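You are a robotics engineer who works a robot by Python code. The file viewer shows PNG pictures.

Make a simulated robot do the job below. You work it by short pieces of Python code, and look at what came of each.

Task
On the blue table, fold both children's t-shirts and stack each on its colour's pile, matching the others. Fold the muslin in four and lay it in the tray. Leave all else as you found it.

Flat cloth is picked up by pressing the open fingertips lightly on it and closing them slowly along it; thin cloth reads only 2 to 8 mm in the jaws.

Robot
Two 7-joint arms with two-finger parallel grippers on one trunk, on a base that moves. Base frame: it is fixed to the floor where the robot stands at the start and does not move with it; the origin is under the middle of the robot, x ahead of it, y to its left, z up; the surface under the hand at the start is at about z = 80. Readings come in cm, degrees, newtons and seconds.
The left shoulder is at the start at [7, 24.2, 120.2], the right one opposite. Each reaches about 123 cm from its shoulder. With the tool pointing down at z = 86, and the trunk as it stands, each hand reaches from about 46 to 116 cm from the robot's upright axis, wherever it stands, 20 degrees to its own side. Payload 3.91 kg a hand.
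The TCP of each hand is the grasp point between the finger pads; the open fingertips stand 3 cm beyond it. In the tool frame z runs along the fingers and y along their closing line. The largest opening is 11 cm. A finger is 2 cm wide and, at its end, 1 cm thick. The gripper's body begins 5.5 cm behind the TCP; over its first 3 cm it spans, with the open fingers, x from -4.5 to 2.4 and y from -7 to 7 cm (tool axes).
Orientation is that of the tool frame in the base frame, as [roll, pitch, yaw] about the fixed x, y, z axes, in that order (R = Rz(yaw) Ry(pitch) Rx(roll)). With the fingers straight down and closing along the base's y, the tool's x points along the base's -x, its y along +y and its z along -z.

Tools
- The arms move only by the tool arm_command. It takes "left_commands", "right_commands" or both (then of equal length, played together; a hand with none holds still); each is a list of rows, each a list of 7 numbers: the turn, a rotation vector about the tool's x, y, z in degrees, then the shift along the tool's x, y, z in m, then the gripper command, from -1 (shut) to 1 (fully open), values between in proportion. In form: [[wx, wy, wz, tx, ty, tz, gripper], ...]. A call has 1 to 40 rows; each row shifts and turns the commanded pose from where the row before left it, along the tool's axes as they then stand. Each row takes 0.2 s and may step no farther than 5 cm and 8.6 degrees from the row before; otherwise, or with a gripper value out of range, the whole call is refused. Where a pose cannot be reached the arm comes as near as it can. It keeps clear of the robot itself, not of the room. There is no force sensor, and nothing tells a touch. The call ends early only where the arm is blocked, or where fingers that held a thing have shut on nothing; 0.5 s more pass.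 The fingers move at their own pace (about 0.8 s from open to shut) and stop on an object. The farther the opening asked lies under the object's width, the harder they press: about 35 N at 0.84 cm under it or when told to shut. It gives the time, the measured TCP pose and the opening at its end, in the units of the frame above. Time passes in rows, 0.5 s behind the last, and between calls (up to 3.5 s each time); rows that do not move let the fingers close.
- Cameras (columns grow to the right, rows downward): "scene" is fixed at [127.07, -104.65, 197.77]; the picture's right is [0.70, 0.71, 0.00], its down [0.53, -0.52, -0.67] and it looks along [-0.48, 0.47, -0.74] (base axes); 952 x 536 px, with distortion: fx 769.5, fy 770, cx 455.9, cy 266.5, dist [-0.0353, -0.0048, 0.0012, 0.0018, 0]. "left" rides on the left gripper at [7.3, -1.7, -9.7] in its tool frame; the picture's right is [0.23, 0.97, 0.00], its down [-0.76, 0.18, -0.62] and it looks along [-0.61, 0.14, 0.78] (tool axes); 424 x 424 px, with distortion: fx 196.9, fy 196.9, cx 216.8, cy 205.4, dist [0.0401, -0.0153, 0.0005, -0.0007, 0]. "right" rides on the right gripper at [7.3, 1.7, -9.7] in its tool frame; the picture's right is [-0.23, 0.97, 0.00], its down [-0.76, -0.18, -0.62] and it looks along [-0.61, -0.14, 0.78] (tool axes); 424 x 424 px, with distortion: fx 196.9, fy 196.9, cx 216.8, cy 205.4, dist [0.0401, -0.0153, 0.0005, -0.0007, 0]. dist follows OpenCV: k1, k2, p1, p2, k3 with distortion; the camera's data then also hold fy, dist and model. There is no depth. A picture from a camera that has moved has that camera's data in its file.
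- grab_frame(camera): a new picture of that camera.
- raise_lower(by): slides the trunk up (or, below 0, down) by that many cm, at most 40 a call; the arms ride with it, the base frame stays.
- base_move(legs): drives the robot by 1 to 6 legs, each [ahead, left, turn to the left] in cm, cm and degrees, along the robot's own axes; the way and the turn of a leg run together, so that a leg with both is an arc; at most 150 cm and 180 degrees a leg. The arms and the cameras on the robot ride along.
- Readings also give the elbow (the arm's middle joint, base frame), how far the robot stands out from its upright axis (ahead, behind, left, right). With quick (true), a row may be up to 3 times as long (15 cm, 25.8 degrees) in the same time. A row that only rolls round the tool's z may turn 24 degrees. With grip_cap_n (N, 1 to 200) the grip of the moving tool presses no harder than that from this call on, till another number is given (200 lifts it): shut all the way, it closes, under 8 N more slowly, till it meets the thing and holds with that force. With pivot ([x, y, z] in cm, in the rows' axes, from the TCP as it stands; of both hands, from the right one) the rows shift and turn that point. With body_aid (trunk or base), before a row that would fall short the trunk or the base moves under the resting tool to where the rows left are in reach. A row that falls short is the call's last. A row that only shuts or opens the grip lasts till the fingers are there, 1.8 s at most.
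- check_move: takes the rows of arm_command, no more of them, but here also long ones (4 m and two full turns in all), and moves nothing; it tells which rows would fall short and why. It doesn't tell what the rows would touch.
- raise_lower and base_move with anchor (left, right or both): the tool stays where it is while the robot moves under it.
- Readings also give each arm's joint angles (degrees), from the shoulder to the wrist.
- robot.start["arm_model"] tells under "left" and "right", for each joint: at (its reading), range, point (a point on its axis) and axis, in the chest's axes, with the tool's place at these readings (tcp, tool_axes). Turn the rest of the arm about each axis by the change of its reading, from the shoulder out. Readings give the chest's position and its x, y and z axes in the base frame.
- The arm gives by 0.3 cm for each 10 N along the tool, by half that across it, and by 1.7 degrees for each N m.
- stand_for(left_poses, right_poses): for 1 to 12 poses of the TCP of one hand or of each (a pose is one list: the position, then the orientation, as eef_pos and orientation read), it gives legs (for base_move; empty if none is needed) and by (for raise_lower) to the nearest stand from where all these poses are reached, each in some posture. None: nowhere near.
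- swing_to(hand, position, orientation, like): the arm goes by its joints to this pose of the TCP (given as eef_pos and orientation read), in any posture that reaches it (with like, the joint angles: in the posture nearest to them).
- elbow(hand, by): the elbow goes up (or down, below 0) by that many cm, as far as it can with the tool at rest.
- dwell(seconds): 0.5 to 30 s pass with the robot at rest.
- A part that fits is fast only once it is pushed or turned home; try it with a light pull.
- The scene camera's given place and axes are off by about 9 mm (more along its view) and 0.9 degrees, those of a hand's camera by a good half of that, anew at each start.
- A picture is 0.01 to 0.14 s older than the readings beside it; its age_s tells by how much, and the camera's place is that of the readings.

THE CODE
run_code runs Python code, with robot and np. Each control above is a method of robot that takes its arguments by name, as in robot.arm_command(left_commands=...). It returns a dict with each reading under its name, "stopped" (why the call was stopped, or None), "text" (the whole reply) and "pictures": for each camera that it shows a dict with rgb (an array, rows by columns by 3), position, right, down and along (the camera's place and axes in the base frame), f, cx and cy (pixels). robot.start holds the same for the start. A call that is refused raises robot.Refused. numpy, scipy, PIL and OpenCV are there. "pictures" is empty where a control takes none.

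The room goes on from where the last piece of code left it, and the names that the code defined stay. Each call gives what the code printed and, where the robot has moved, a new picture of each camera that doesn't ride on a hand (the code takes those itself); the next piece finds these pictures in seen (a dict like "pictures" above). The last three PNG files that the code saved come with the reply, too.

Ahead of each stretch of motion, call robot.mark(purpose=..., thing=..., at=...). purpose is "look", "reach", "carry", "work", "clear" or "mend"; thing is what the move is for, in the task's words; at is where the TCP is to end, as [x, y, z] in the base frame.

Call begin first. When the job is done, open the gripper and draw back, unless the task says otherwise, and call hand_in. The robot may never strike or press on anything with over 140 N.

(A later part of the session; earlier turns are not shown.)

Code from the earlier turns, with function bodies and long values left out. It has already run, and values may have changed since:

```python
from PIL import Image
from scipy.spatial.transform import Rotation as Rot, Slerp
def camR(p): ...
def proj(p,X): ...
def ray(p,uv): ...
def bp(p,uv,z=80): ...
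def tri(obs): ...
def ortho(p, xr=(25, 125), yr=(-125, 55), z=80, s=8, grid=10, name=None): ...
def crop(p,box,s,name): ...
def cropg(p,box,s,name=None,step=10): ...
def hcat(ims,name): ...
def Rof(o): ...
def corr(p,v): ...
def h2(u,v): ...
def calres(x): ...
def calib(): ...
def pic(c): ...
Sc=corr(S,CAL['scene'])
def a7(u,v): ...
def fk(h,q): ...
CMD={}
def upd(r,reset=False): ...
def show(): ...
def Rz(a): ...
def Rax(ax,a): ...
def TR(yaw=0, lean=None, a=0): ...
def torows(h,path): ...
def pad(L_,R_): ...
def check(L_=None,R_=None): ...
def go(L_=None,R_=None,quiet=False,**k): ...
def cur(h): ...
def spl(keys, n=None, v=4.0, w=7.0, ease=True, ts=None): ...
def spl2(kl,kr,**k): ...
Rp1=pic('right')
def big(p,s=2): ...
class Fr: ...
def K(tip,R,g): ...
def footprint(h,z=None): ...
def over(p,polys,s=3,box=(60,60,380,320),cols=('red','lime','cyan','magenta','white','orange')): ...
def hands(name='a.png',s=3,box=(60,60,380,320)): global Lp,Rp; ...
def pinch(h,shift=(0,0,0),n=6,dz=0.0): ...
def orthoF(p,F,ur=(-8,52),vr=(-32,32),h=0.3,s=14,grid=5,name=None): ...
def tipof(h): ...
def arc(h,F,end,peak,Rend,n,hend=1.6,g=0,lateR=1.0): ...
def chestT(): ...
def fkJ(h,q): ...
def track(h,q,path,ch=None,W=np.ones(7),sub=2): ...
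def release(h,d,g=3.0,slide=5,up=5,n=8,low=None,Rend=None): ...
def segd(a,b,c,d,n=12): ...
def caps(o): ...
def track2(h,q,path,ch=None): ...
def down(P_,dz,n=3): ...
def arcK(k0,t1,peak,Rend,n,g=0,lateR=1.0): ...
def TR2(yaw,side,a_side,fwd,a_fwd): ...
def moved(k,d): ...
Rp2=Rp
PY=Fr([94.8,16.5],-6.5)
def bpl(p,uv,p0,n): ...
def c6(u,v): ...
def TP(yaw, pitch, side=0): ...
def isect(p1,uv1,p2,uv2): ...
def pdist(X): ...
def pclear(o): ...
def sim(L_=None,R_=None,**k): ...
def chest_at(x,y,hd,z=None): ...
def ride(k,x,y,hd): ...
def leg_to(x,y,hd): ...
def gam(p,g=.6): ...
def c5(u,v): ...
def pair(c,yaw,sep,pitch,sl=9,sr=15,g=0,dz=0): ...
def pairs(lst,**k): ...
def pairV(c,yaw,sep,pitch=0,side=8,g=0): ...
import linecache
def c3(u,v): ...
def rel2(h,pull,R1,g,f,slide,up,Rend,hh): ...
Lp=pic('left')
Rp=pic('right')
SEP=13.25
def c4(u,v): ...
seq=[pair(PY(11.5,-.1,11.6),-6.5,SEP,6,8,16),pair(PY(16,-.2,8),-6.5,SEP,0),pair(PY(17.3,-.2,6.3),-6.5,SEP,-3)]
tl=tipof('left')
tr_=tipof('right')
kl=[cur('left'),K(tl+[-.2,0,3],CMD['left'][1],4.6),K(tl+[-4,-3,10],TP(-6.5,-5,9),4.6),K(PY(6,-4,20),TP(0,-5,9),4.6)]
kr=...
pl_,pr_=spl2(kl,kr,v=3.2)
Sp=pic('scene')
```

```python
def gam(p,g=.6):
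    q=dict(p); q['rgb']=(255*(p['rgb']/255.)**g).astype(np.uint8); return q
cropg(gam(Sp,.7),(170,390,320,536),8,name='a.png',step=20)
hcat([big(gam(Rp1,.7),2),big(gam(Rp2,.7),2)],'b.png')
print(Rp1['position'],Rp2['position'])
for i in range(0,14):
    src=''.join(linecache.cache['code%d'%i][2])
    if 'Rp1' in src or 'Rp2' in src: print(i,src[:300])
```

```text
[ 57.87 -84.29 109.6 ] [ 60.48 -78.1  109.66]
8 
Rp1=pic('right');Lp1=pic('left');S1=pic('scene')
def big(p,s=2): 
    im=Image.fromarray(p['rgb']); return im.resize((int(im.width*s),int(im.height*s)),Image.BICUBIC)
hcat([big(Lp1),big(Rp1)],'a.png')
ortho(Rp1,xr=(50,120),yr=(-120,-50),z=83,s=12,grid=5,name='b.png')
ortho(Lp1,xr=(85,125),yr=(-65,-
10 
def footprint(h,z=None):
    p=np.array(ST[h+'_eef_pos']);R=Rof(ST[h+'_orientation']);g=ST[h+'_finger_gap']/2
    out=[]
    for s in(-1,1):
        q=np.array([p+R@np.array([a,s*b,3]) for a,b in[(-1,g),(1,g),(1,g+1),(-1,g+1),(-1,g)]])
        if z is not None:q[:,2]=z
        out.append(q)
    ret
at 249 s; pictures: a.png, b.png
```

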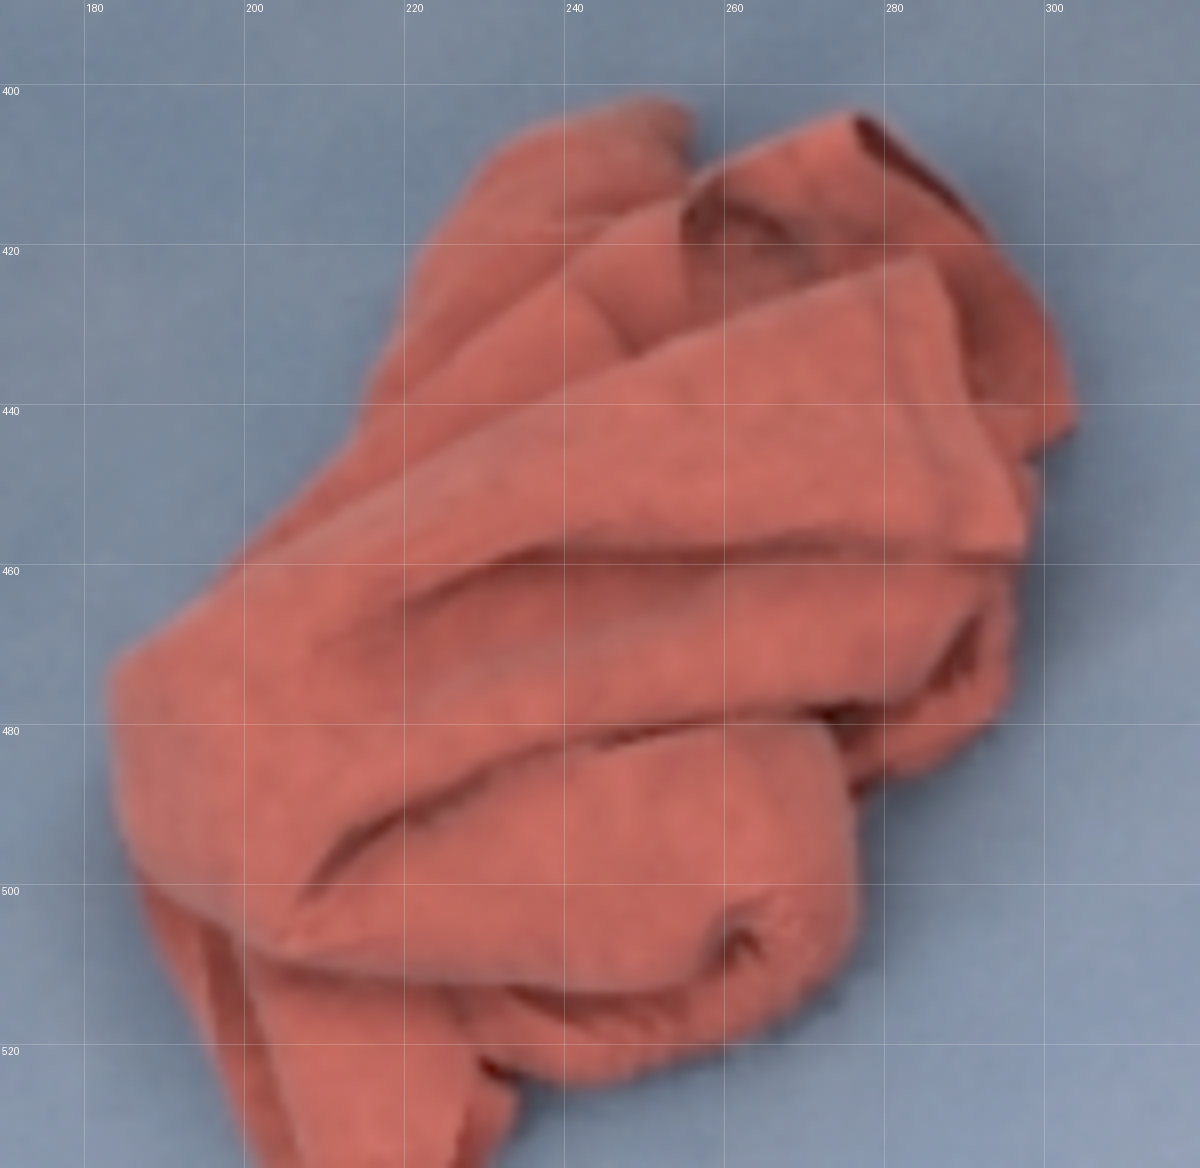

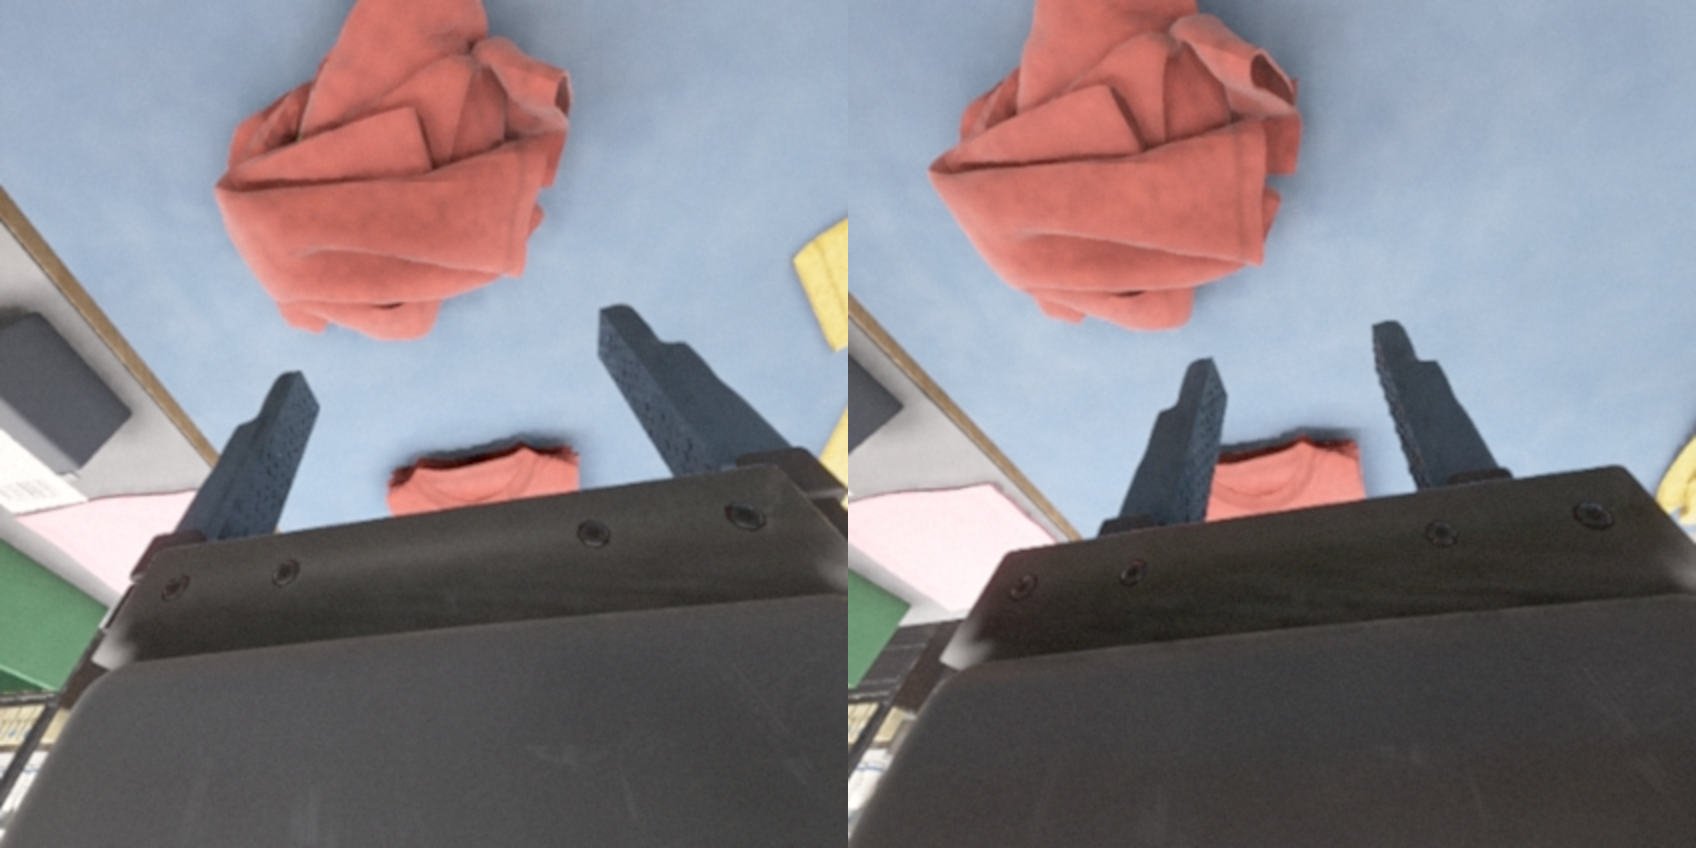

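```python
for nm,obs in [('band far corner',[(Rp1,h2(523,275)),(Rp2,h2(1262-848,264)),(Sp,(297.5,458))]),('band near corner',[(Rp1,h2(547,138)),(Rp2,h2(1265-848,120)),(Sp,(285.5,422))]),('tube top',[(Rp1,h2(564,70)),(Rp2,h2(1260-848,52)),(Sp,(276.5,404))]),('tube low',[(Rp1,h2(567,117)),(Rp2,h2(1292-848,103)),(Sp,(292,419))]),('lower corner',[(Rp1,h2(553,185)),(Rp2,h2(1298-848,173)),(Sp,(304,442))]),('far fold',[(Rp1,h2(217,186)),(Rp2,h2(930-848,170)),(Sp,(183,474))]),('flap corner',[(Rp1,h2(414,108)),(Rp2,h2(1110-848,86)),(Sp,(241,424))])]:
    X,e=tri(obs); print(nm,X.round(1),np.round(e,2))
B=(13.8,-52,-4.5); ch=chest_at(*B); print(leg_to(*B))
rl=ride(cur('left'),*B); rr=ride(cur('right'),*B); print(rl[0],rr[0])
HR=K([70,-84,94],TR(-4.5),4); HL=K([63,-68,91],TP(-4.5,0,25),4)
pr_=spl([rr,K([85,-72,99],TR(-50),4),HR]); pl_=spl([rl,K([82,-48,97],TP(-8,0,15),4),HL])
a,b=sim(pl_,pr_,ch=ch); 
a,b=sim(pl_,pr_,ch=ch,qr=[95,16,-104,88,-70,70,-15])
```

```text
band far corner [ 68.  -81.8  84.6] [0.13 0.03 0.1 ]
band near corner [ 61.3 -79.3  84.6] [0.03 0.02 0.  ]
tube top [ 58.9 -78.8  86.9] [0.05 0.16 0.11]
tube low [ 61.  -77.9  83.4] [0.11 0.15 0.06]
lower corner [ 64.4 -78.5  80.8] [0.05 0.12 0.07]
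far fold [ 58.1 -96.6  85.4] [0.09 0.1  0.18]
flap corner [ 58.1 -85.3  87.2] [0.06 0.09 0.06]
[-1.7456003508186464, -17.697417309178807, -14.4]
[108.04 -28.13 102.95] [100.24 -48.96 102.89]
min clearance 9.1 (parts 3,3) at row 18
L elbow min z 124.5 at [ 74.57 -11.8  124.53] end [ 74.57 -11.8  124.53] miss 0.0 
   qmin [  97.   25. -108.   81.   78.  -75.  -66.] qmax [ 104.   47. -107.  128.  106.  -50.   16.] qend [  97.   25. -108.  128.   78.  -50.   16.]
R elbow min z 101.4 at [ 68.25 -89.44 101.42] end [  41.33 -124.93  113.13] miss 0.0 
   qmin [  67.   13.  -75.   86. -116.   94. -116.] qmax [ 78.  64. -55. 129. -95. 100. -22.] qend [  72.   64.  -75.  129.  -96.   94. -116.]
pillar clearance 32.4 at row 5
min clearance 9.1 (parts 3,3) at row 18
L elbow min z 124.5 at [ 74.57 -11.8  124.53] end [ 74.57 -11.8  124.53] miss 0.0 
   qmin [  97.   25. -108.   81.   78.  -75.  -66.] qmax [ 104.   47. -107.  128.  106.  -50.   16.] qend [  97.   25. -108.  128.   78.  -50.   16.]
R elbow min z 126.0 at [  42.44 -124.58  125.97] end [  42.44 -124.58  125.97] miss 0.0 
   qmin [ 101.   20. -112.   86.  -91.   65. -115.] qmax [ 105.   63. -104.  129.  -79.   79.  -17.] qend [ 105.   63. -112.  129.  -91.   79. -115.]
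pillar clearance 32.4 at row 5
at 249 s; pictures: none, as the robot has not moved
```

```python
robot.mark(purpose='reach',thing='red t-shirt (its hem)',at=list(HR[0]))
r=robot.base_move(legs=[leg_to(*B)]); upd(r,True); show(); print(r['text'][-400:])
Lp=pic('left');Rp=pic('right');Sp=pic('scene')
col=[np.array([[42,-124,80],[42,-124,135.]]),np.array([[42,-112,80],[42,-112,135.]])]
hcat([over(p,col,2,(0,0,424,424)) for p in (Lp,Rp)],'a.png')
over(Sp,col,1,(0,0,952,536)).save('b.png'); print([proj(Sp,c) for c in col])
```

```text
left [107.93, -27.89, 102.82] [174.5, 8.8, 74.9] err [0. 0. 0.] [0. 0. 0.] gap 4.58 
   q [102.4, 44.9, -106.8, 82.6, 105.2, -74.2, -65.8] elb [65.1, 4.4, 127.8]
right [99.99, -48.55, 102.66] [174.3, -15.1, 77.1] err [0. 0. 0.] [0. 0. 0.] gap 4.58 
   q [67.1, 13.1, -54.8, 87.7, -117.1, 99.8, -19.5] elb [68.2, -89.5, 101.3]
t 251.3 base [13.67, -51.91, -4.0] chest [15.19, -51.83, 119.98] stopped None
[174.3, -15.1, 77.1]
right_finger_gap: 4.58
right_joint angles: [67.1, 13.1, -54.8, 87.7, -117.1, 99.8, -19.5]
right_elbow: [68.2, -89.5, 101.3]
trunk travel left (down, up): [-64.5, 29.5]
robot x, y, heading: [13.67, -51.91, -4.0]
stands out: [98.0, 27.0, 69.0, 43.0]
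chest position: [15.19, -51.83, 119.98]
chest axes: [[0.9973, -0.072, -0.0115], [0.072, 0.9974, -0.0019], [0.0116, 0.0011, 0.9999]]
[array([[  -8.47,  533.9 ],
       [-240.76,  324.55]]), array([[  60.91,  484.88],
       [-127.01,  264.2 ]])]
at 251 s; pictures: scene, a.png, b.png
```

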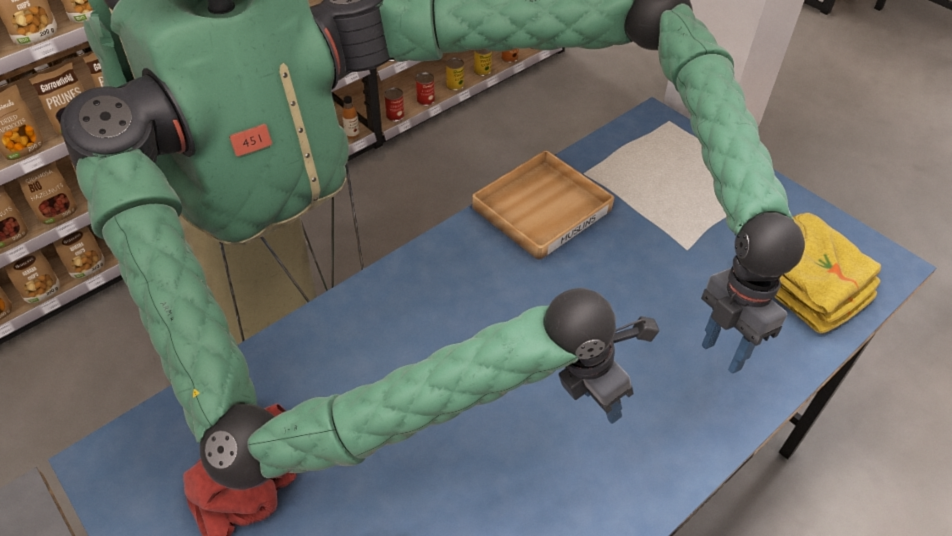

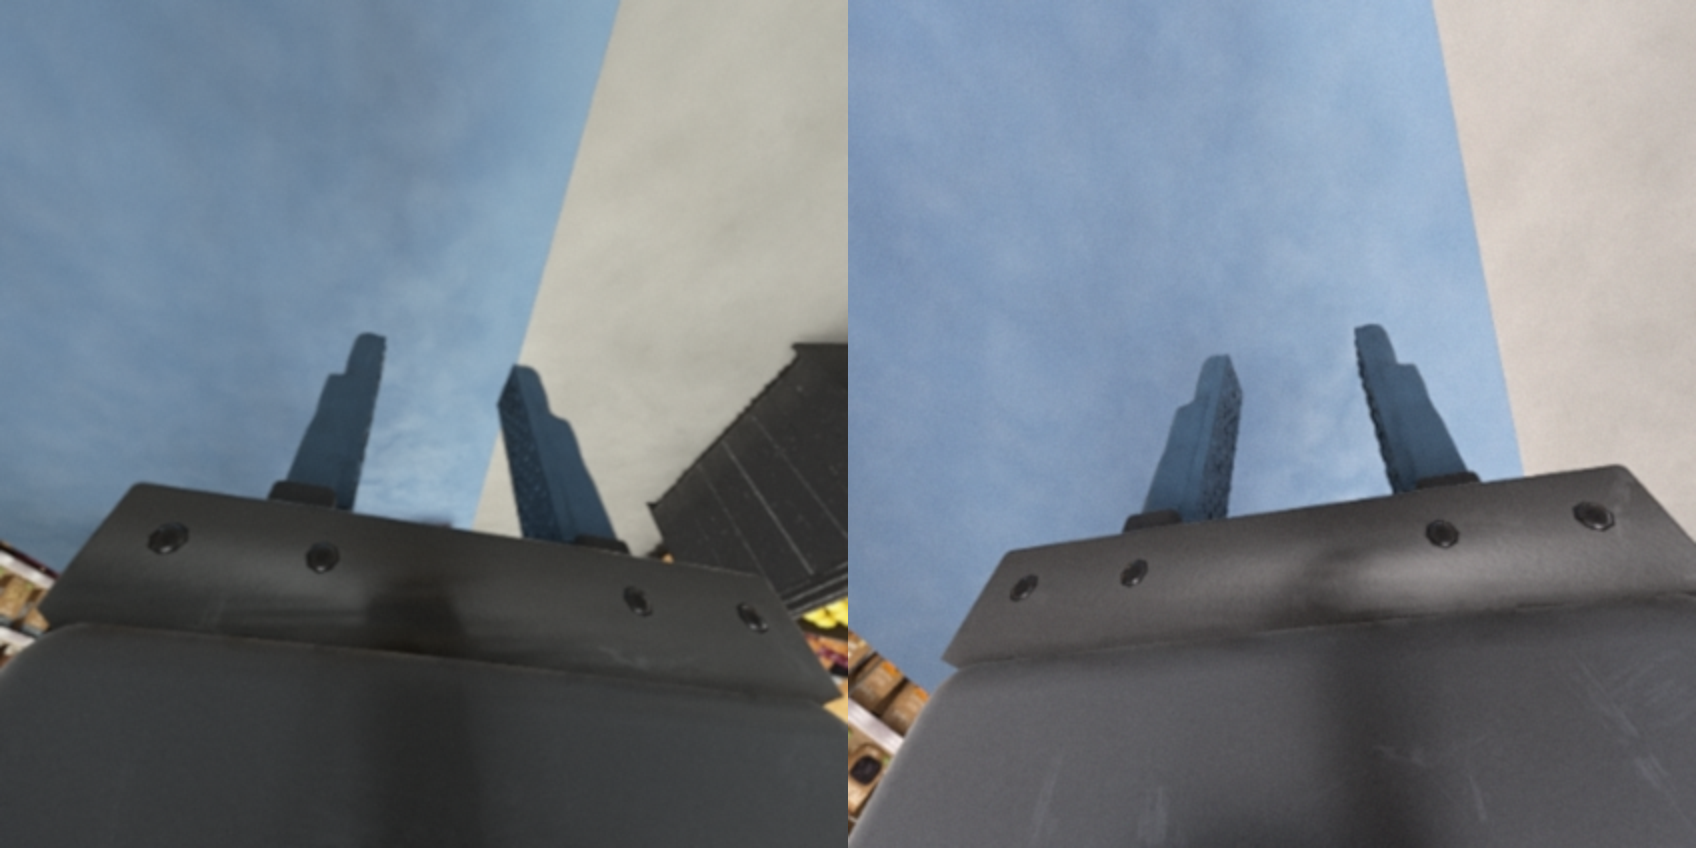

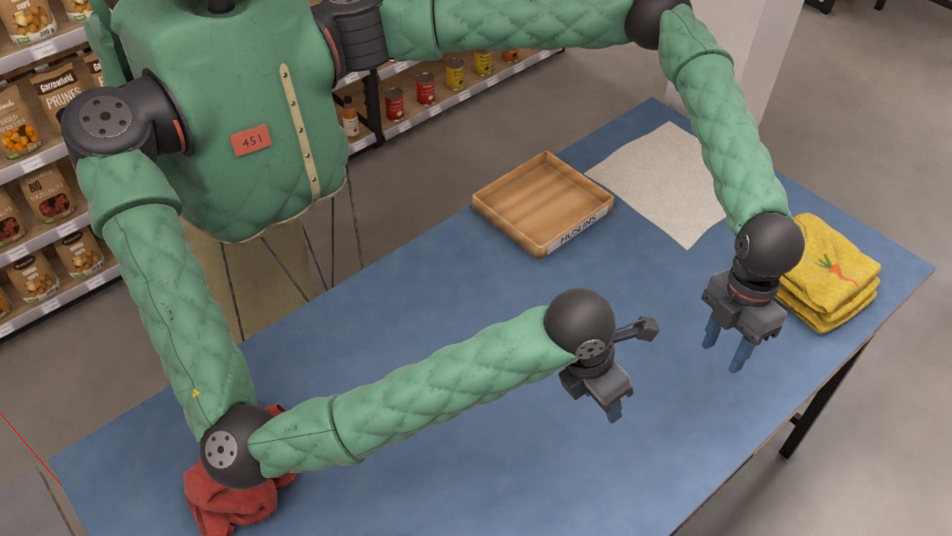

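```python
r=robot.elbow(hand='right',by=23); upd(r); show()
HL=K([64,-74.5,90.5],TP(-4.5,0,33),4)
pl_=spl([cur('left'),K([84,-44,98],TP(-8,0,17),4),K([67,-65,93.5],TP(-4.5,0,30),4),HL])
a,b=sim(pl_); check(pl_)
```

```text
left [107.9, -27.72, 102.81] [174.5, 8.9, 75.0] err [-0.03  0.17 -0.01] [-0.1   0.03  0.1 ] gap 4.58 
   q [102.6, 44.8, -106.9, 82.5, 105.3, -74.1, -65.8] elb [65.1, 4.4, 127.8]
right [99.94, -48.41, 102.65] [174.3, -15.1, 77.2] err [-0.05  0.14 -0.01] [-0.   0.   0.1] gap 4.58 
   q [96.0, 20.4, -96.3, 87.8, -86.8, 69.6, -13.1] elb [69.6, -95.6, 125.0]
t 253.3 base [13.68, -51.88, -4.0] chest [15.16, -51.72, 119.93] stopped None
min clearance 2.4 (parts 3,3) at row 8
L elbow min z 121.5 at [ 75.6  -15.29 121.48] end [ 75.6  -15.29 121.48] miss 0.0 
   qmin [  93.   21. -108.   81.   74.  -74.  -66.] qmax [ 104.   48. -107.  128.  106.  -44.   18.] qend [  93.   21. -107.  124.   74.  -44.   18.]
R elbow min z 124.5 at [ 69.97 -94.88 124.47] end [ 69.97 -94.88 124.47] miss 0.0 
   qmin [ 95.  20. -96.  86. -86.  69. -15.] qmax [ 95.  20. -96.  86. -86.  69. -15.] qend [ 95.  20. -96.  86. -86.  69. -15.]
pillar clearance 31.0 at row 6
left 21 rows; max step 0.039 1.9
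every row is in reach
at 253 s; pictures: scene
```

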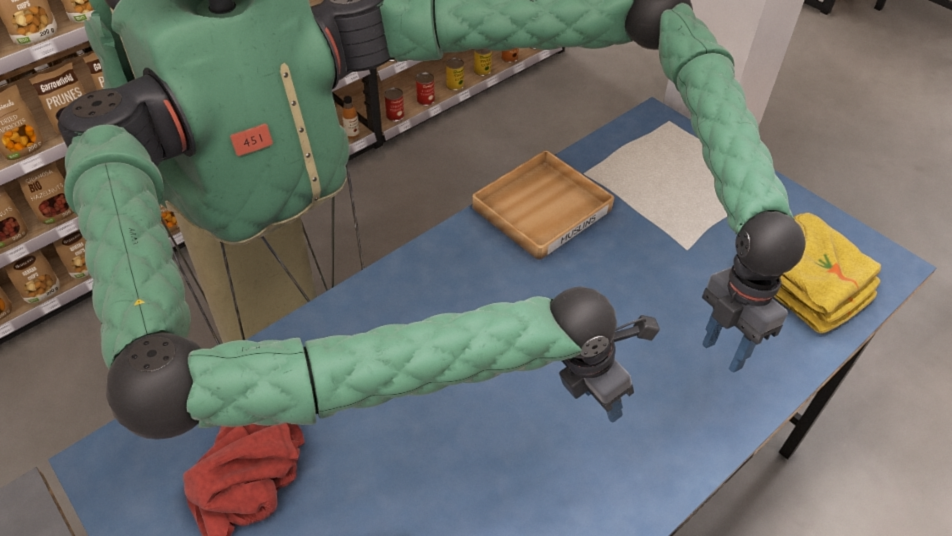

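```python
pl_,pr_=spl2([cur('left'),K([88,-42,98],TP(-8,0,17),4),K([67,-65,93.5],TP(-4.5,0,30),4),HL],[cur('right'),K([97,-72,100],TR(-50,[0,-1],5),4),K([93,-90,100],TR(-4.5),4)])
a,b=sim(pl_,pr_); check(pl_,pr_)
r=go(pl_,pr_); Lp=pic('left');Rp=pic('right');Sp=pic('scene'); Lh1=Lp; Rpile=Rp
cropg(gam(Lp,.7),(80,20,360,260),5,name='a.png',step=20)
hcat([big(Rp,2),ortho(gam(Rp,.8),xr=(78,112),yr=(-106,-74),z=83.3,s=24,grid=5)],'b.png')
```

```text
min clearance 10.6 (parts 2,4) at row 1
L elbow min z 121.6 at [ 75.6  -15.32 121.61] end [ 75.6  -15.32 121.61] miss 0.0 
   qmin [  93.   21. -108.   81.   74.  -74.  -66.] qmax [ 103.   48. -107.  128.  106.  -44.   18.] qend [  93.   21. -107.  124.   74.  -44.   18.]
R elbow min z 124.3 at [  52.18 -118.88  124.27] end [  52.18 -118.88  124.27] miss 0.0 
   qmin [  95.   21.  -98.   86.  -86.   70. -136.] qmax [ 97.  52. -96.  96. -81.  87. -16.] qend [  97.   52.  -98.   96.  -86.   87. -136.]
pillar clearance 31.5 at row 6
left 21 rows; max step 0.04 1.8
right 21 rows; max step 0.026 5.8
every row is in reach
left [64.14, -72.83, 92.94] [180.0, 32.7, 85.5] err [ 0.01  0.04 -0.08] [ 0.3  -0.02 -0.  ] gap 3.97 
   q [92.4, 22.1, -105.8, 125.1, 72.4, -45.0, 18.5] elb [75.1, -15.0, 121.6]
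right [93.05, -90.0, 102.98] [180.0, 0.0, 175.6] err [ 0.05 -0.   -0.02] [0.  0.  0.1] gap 3.97 
   q [97.4, 52.3, -97.4, 97.9, -86.3, 87.6, -134.5] elb [51.8, -119.6, 124.5]
t 258.6 base [13.68, -51.88, -4.0] chest [14.98, -52.31, 120.3] stopped None
at 259 s; pictures: scene, a.png, b.png
```

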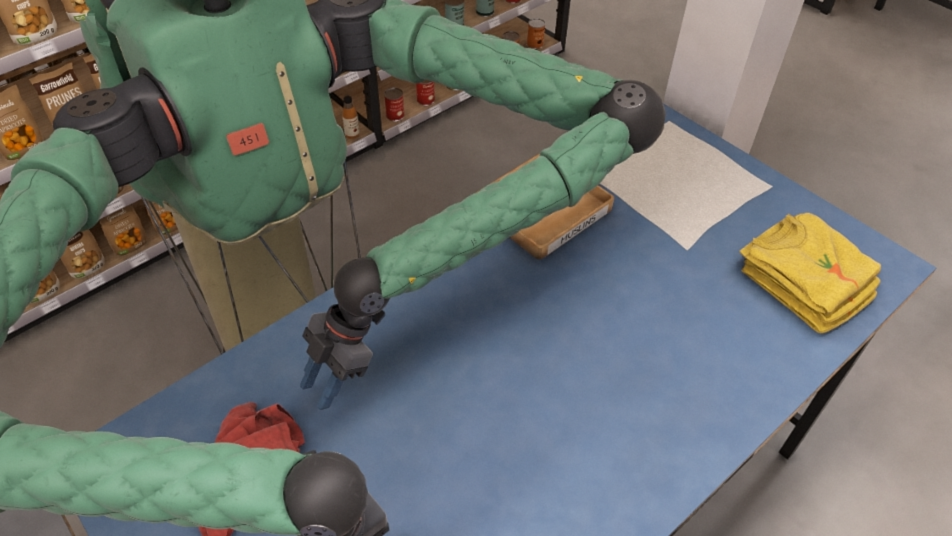

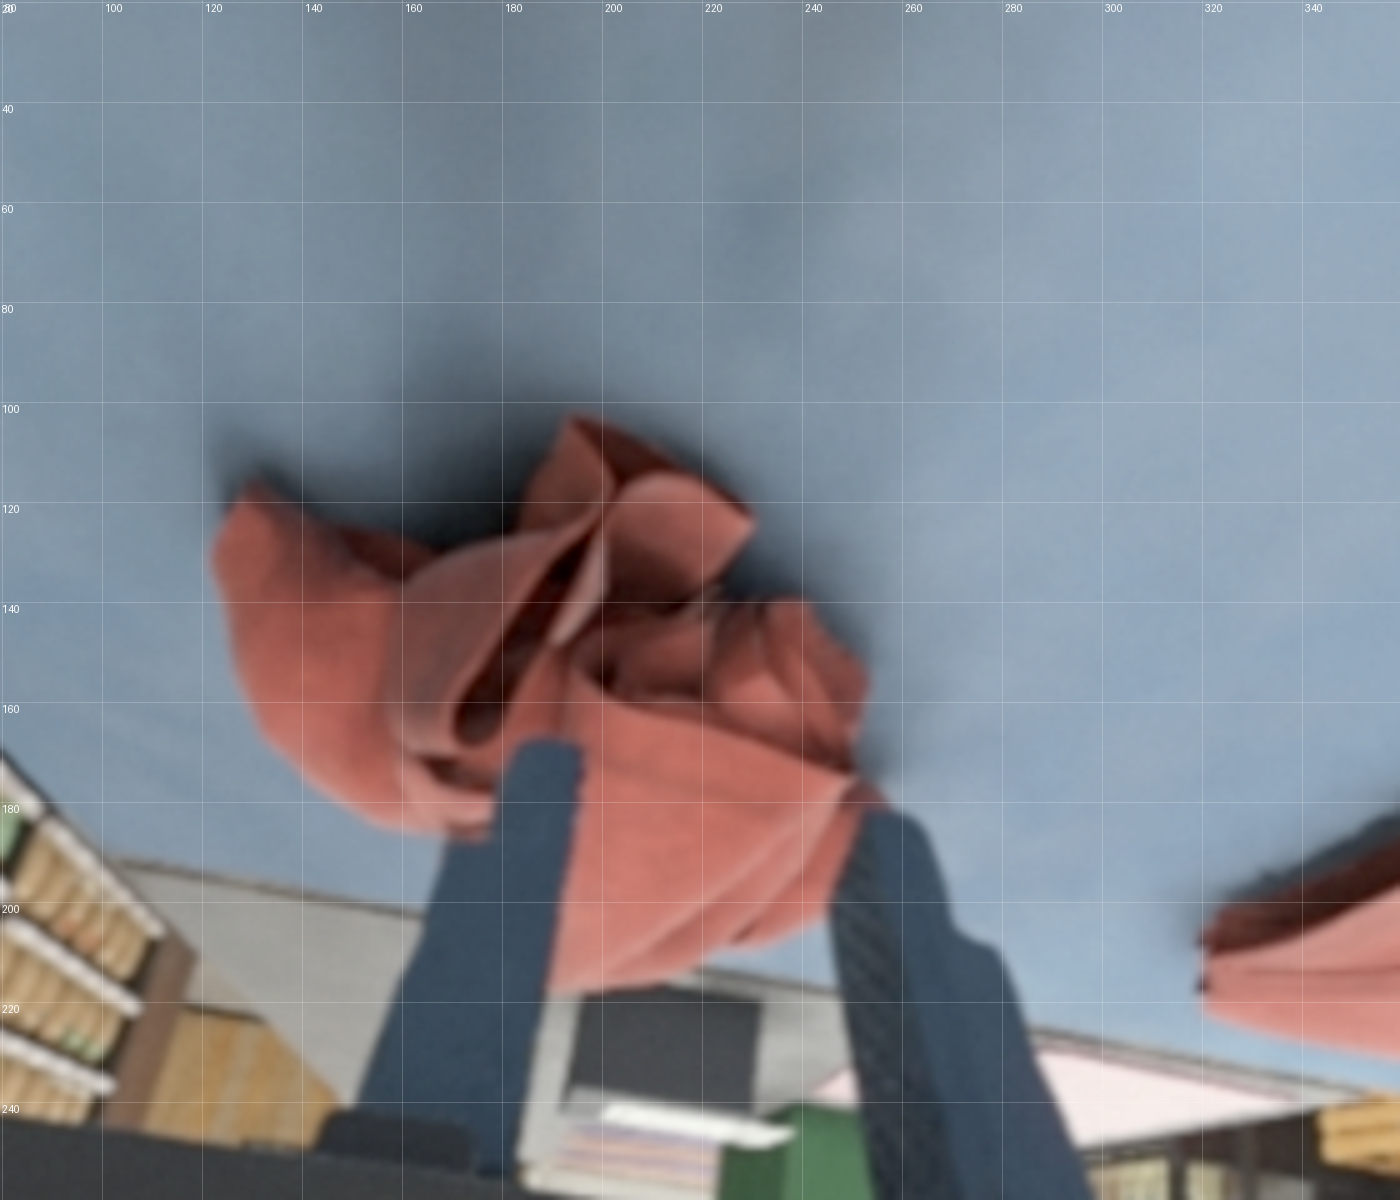

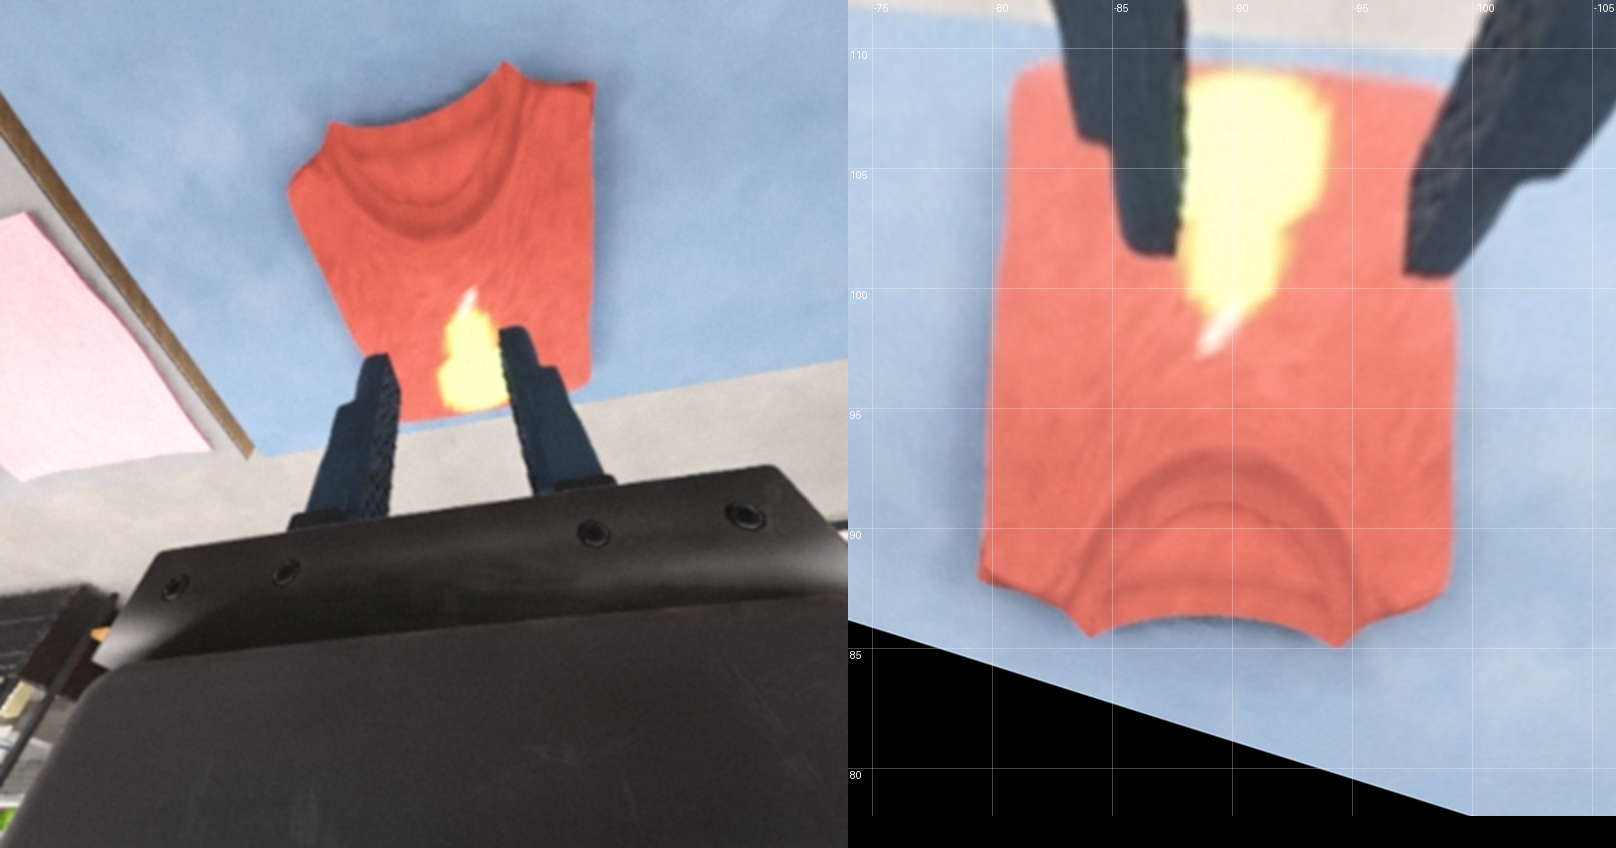

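```python
def avg(cam,n=6):
    ps=[pic(cam) for _ in range(n)]; q=dict(ps[-1]); q['rgb']=np.mean([p['rgb'].astype(float) for p in ps],0).round().astype(np.uint8); return q
Lp=avg('left'); Lh1=Lp
def zoom(p,box,s,rot=0,g=.6,lo=0,hi=255):
    a=np.clip((p['rgb'].astype(float)-lo)/(hi-lo),0,1)**g*255
    im=Image.fromarray(a.astype(np.uint8)).crop(box); im=im.resize((im.width*s,im.height*s),Image.LANCZOS)
    return im.rotate(rot,expand=True)
zoom(Lp,(140,90,270,200),10,180,.55).save('a.png')
hcat([zoom(Rp1,(190,0,310,150),6,0,.9),zoom(Rp2,(130,0,250,150),6,0,.9)],'b.png')
```

```text
at 259 s; pictures: a.png, b.png
```

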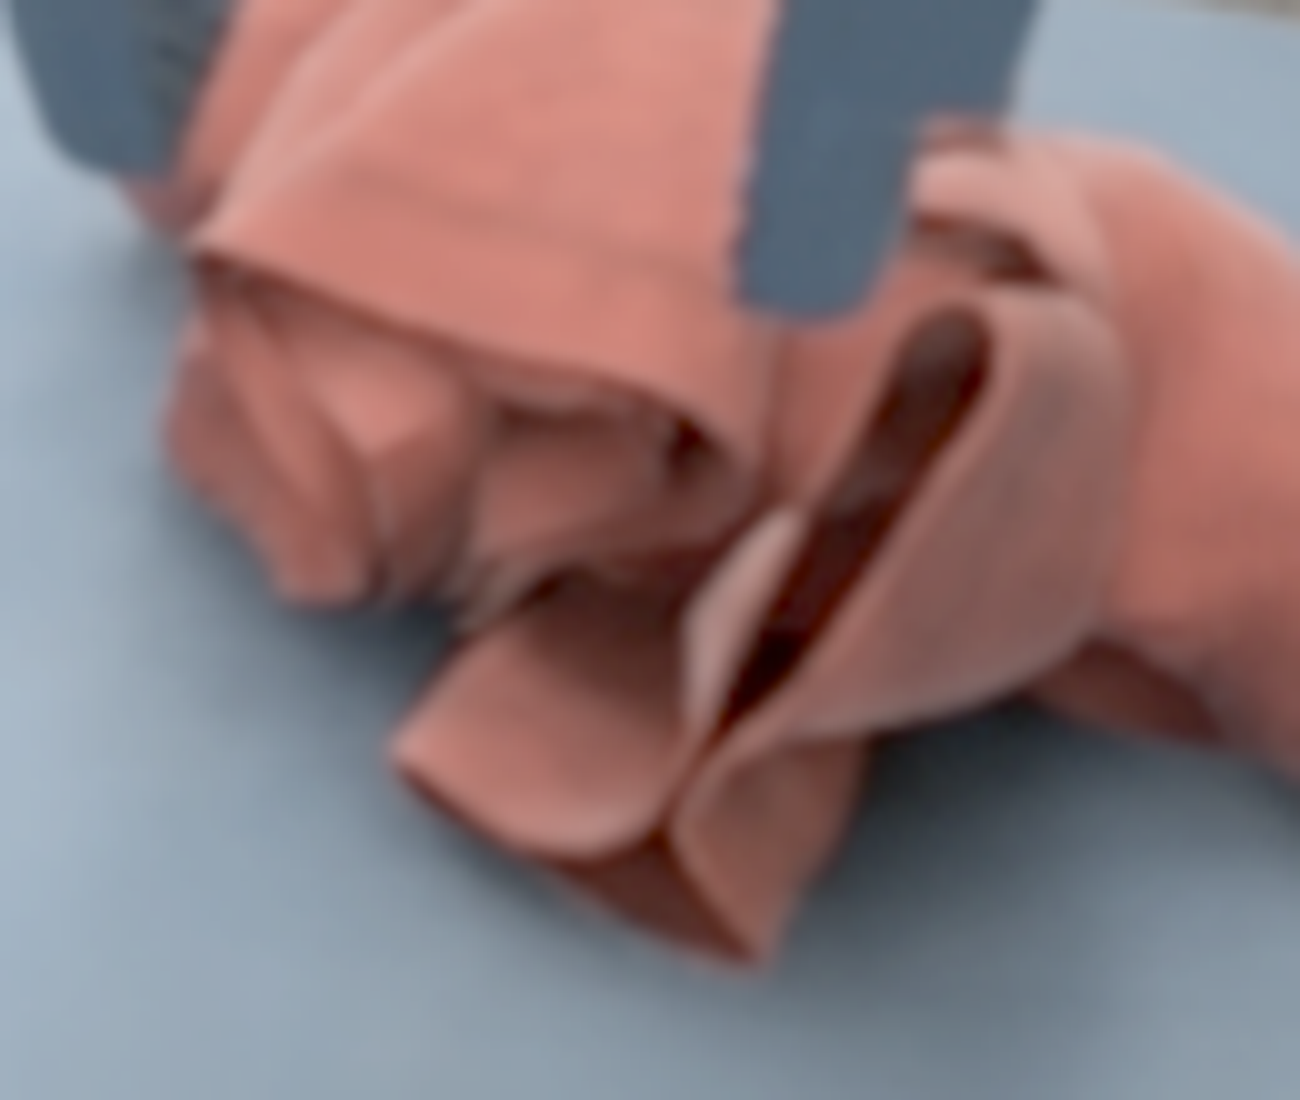

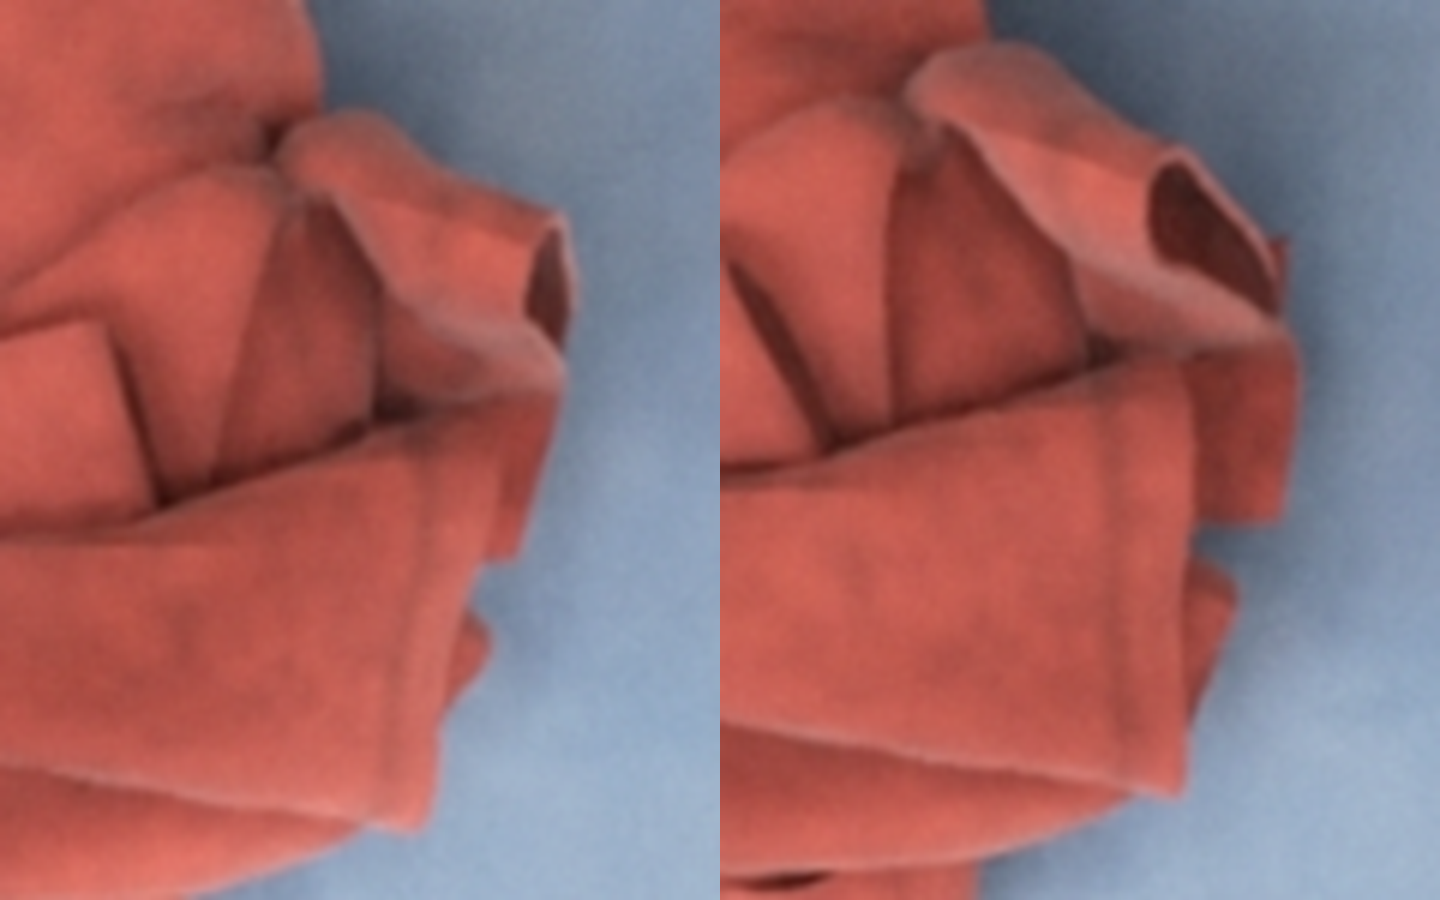

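```python
def onc(p1,uv,p2,poly):
    poly=np.array(poly,float); pts=np.vstack([a+(b-a)*s for a,b in zip(poly[:-1],poly[1:]) for s in np.linspace(0,1,20)[:,None]])
    res=[tri([(p1,uv),(p2,q)]) for q in pts]; i=int(np.argmin([x[1][0] for x in res])); return res[i][0],res[i][1][0]
edge2=[(207,133),(206.7,108),(208.7,83),(208,63)]
edgeS=[(297.5,458),(295,449),(290.5,440),(288,430),(285.5,422)]
for uv in [(249.5,175.5),(221.5,165),(207.5,161.5),(198,157)]:
    print(uv,onc(Lh1,uv,Rp2,edge2)[0].round(2),onc(Lh1,uv,Sc,edgeS)[0].round(2))
# pile
for nm,obs in [('collar tip L',[(Rpile,h2(505,62)),(Rp1,h2(526,447)),(Rp2,h2(1306-848,437))]),('collar tip R',[(Rpile,h2(331,122)),(Rp1,h2(420,460))]),('shoulder L',[(Rpile,h2(595,88)),(Rp1,h2(578,461)),(Rp2,h2(1358-848,447))])]:
    X,e=tri(obs); print(nm,X.round(2),np.round(e,2))
```

```text
(249.5, 175.5) [ 67.68 -81.64  85.17] [ 67.73 -81.77  85.1 ]
(221.5, 165) [ 64.13 -80.31  85.23] [ 64.18 -80.54  85.08]
(207.5, 161.5) [ 62.57 -79.68  85.49] [ 62.56 -79.8   85.41]
(198, 157) [ 61.51 -79.37  85.34] [ 61.58 -79.46  85.24]
collar tip L [ 85.55 -83.74  81.84] [0.07 0.18 0.2 ]
collar tip R [ 85.01 -94.64  81.23] [0.21 0.21]
shoulder L [ 88.22 -79.16  82.28] [0.12 0.37 0.37]
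at 259 s; pictures: none, as the robot has not moved
```

```python
no=np.array([np.sin(np.radians(18)),np.cos(np.radians(18)),0]); E=np.array([63.2,-79.95,85.5])
RG=TR(-18,no,60)
pl_=spl([cur('left'),K(E+no*4.5+[0,0,2.6],Slerp([0,1],Rot.from_matrix([CMD['left'][1],RG]))(.65).as_matrix(),3.4),K(E+no*2.0+[0,0,.2],RG,3)],w=7.5)
a,b=sim(pl_); check(pl_)
l2=spl([pl_[-1],K([66,-70,105],TR(-10,no,35),0),K([72,-52,138],TR(-4.5,[-1,1],25),0)])
_=sim(l2,ql=a[-1][0])
```

```text
min clearance 23.3 (parts 3,4) at row 0
L elbow min z 105.2 at [ 71.65 -10.65 105.19] end [ 71.65 -10.65 105.19] miss 0.0 
   qmin [  73.   22. -106.  116.   74.  -44.   17.] qmax [ 92.  27. -99. 124.  95. -24.  61.] qend [  73.   27. -100.  116.   94.  -24.   61.]
R elbow min z 124.2 at [  52.4  -119.19  124.16] end [  52.4  -119.19  124.16] miss 0.0 
   qmin [  97.   52.  -98.   96.  -86.   87. -136.] qmax [  97.   52.  -98.   96.  -86.   87. -136.] qend [  97.   52.  -98.   96.  -86.   87. -136.]
pillar clearance 49.0 at row 10
left 15 rows; max step 0.009 6.9
every row is in reach
min clearance 20.6 (parts 3,4) at row 5
L elbow min z 105.9 at [ 71.84 -10.59 105.89] end [ 58.43   2.85 146.75] miss 0.0 
   qmin [  74.   27. -100.  116.   91.  -81.   62.] qmax [128.  42. -87. 125. 113. -25.  87.] qend [128.  42. -87. 119. 113. -81.  80.]
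R elbow min z 124.2 at [  52.4  -119.19  124.16] end [  52.4  -119.19  124.16] miss 0.0 
   qmin [  97.   52.  -98.   96.  -86.   87. -136.] qmax [  97.   52.  -98.   96.  -86.   87. -136.] qend [  97.   52.  -98.   96.  -86.   87. -136.]
pillar clearance 36.3 at row 18
at 259 s; pictures: scene
```

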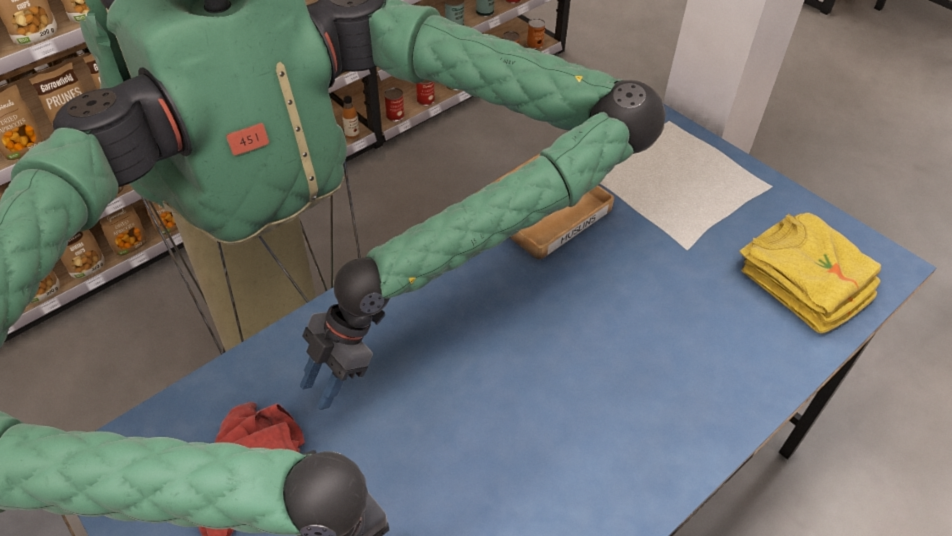

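```python
robot.mark(purpose='reach',thing='red t-shirt (its hem)',at=list(K(E-no*2.2,RG,3)[0]))
r=go(pl_); Lp=avg('left'); Lh2=Lp
tgt=K(E-no*2.2,RG,3)
def fp(k):
    p,R,g=k; return [np.array([p+R@np.array([a,s*b,3]) for a,b in[(-1,g/2),(1,g/2),(1,g/2+1),(-1,g/2+1),(-1,g/2)]]) for s in(-1,1)]
over(gam(Lp,.7),fp(tgt)+footprint('left'),5,(100,40,340,260)).save('a.png')
```

```text
left [64.67, -75.51, 87.08] [-120.1, 0.2, 162.1] err [ 0.05  0.07 -0.12] [ 0.03 -0.22  0.1 ] gap 3.08 
   q [74.6, 27.0, -100.6, 117.6, 91.5, -23.2, 63.7] elb [71.8, -10.4, 106.2]
right [93.0, -90.03, 102.88] [180.0, 0.0, 175.6] err [ 0.   -0.03 -0.12] [0.  0.  0.1] gap 3.97 
   q [97.5, 52.4, -97.3, 97.9, -86.2, 87.7, -134.5] elb [51.7, -119.7, 124.3]
t 262.1 base [13.68, -51.88, -4.0] chest [14.97, -52.3, 119.99] stopped None
at 262 s; pictures: scene, a.png
```

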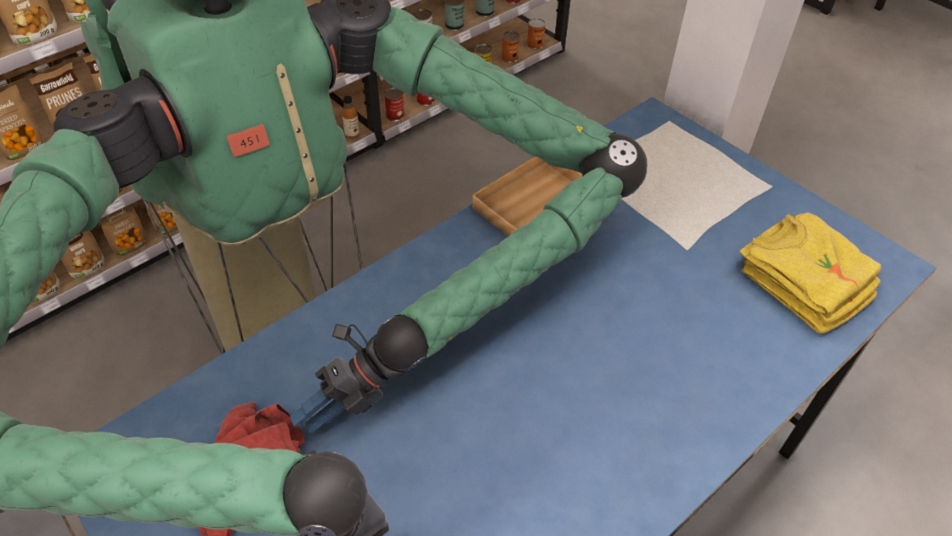

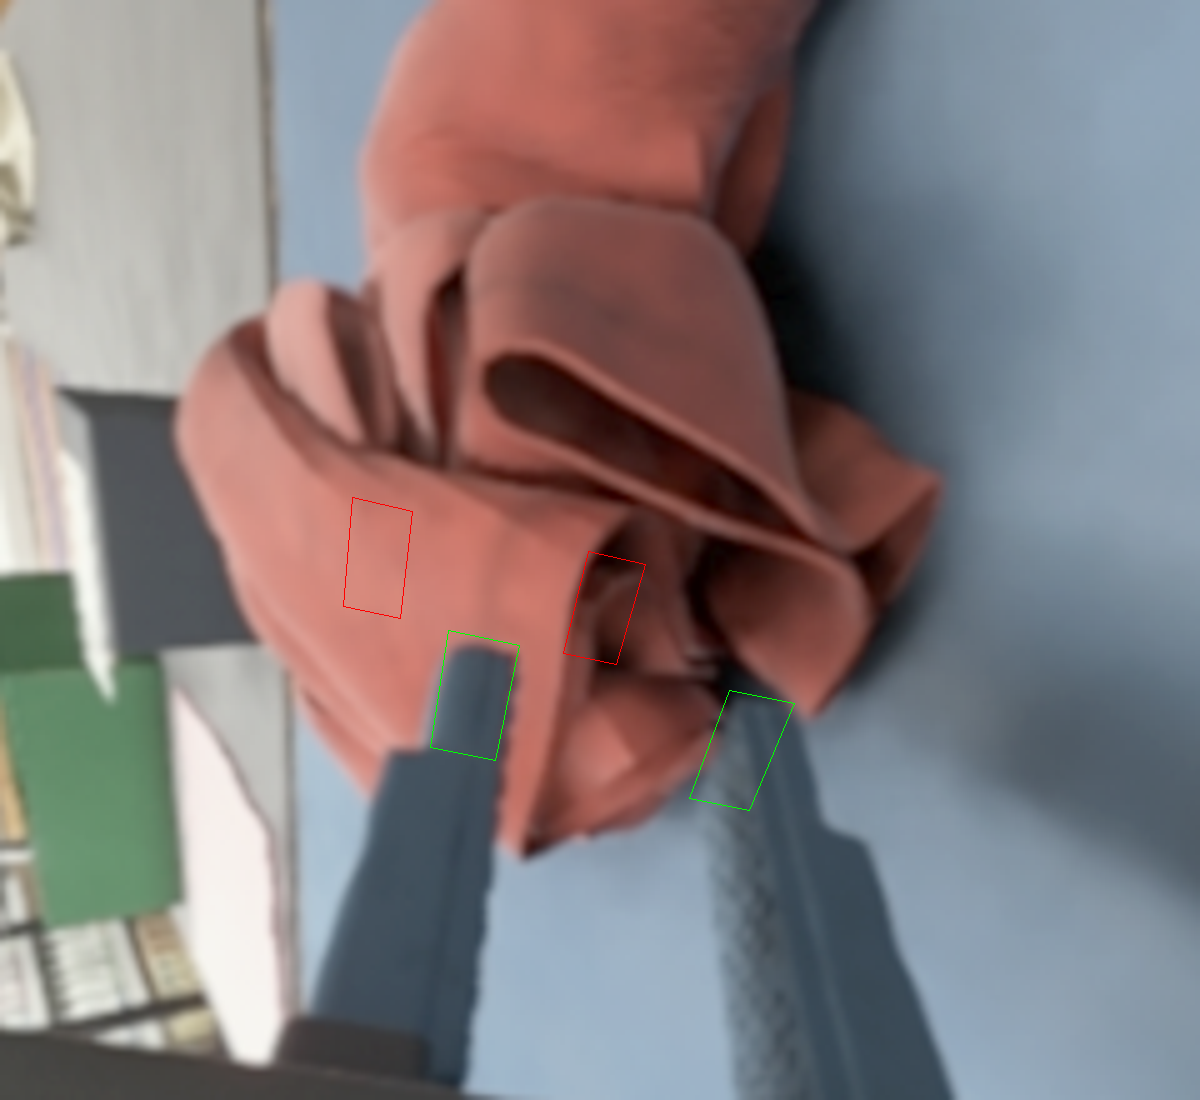

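```python
zoom(Lp,(180,110,290,220),10,-90,.5).save('a.png')
```

```text
at 262 s; pictures: a.png
```

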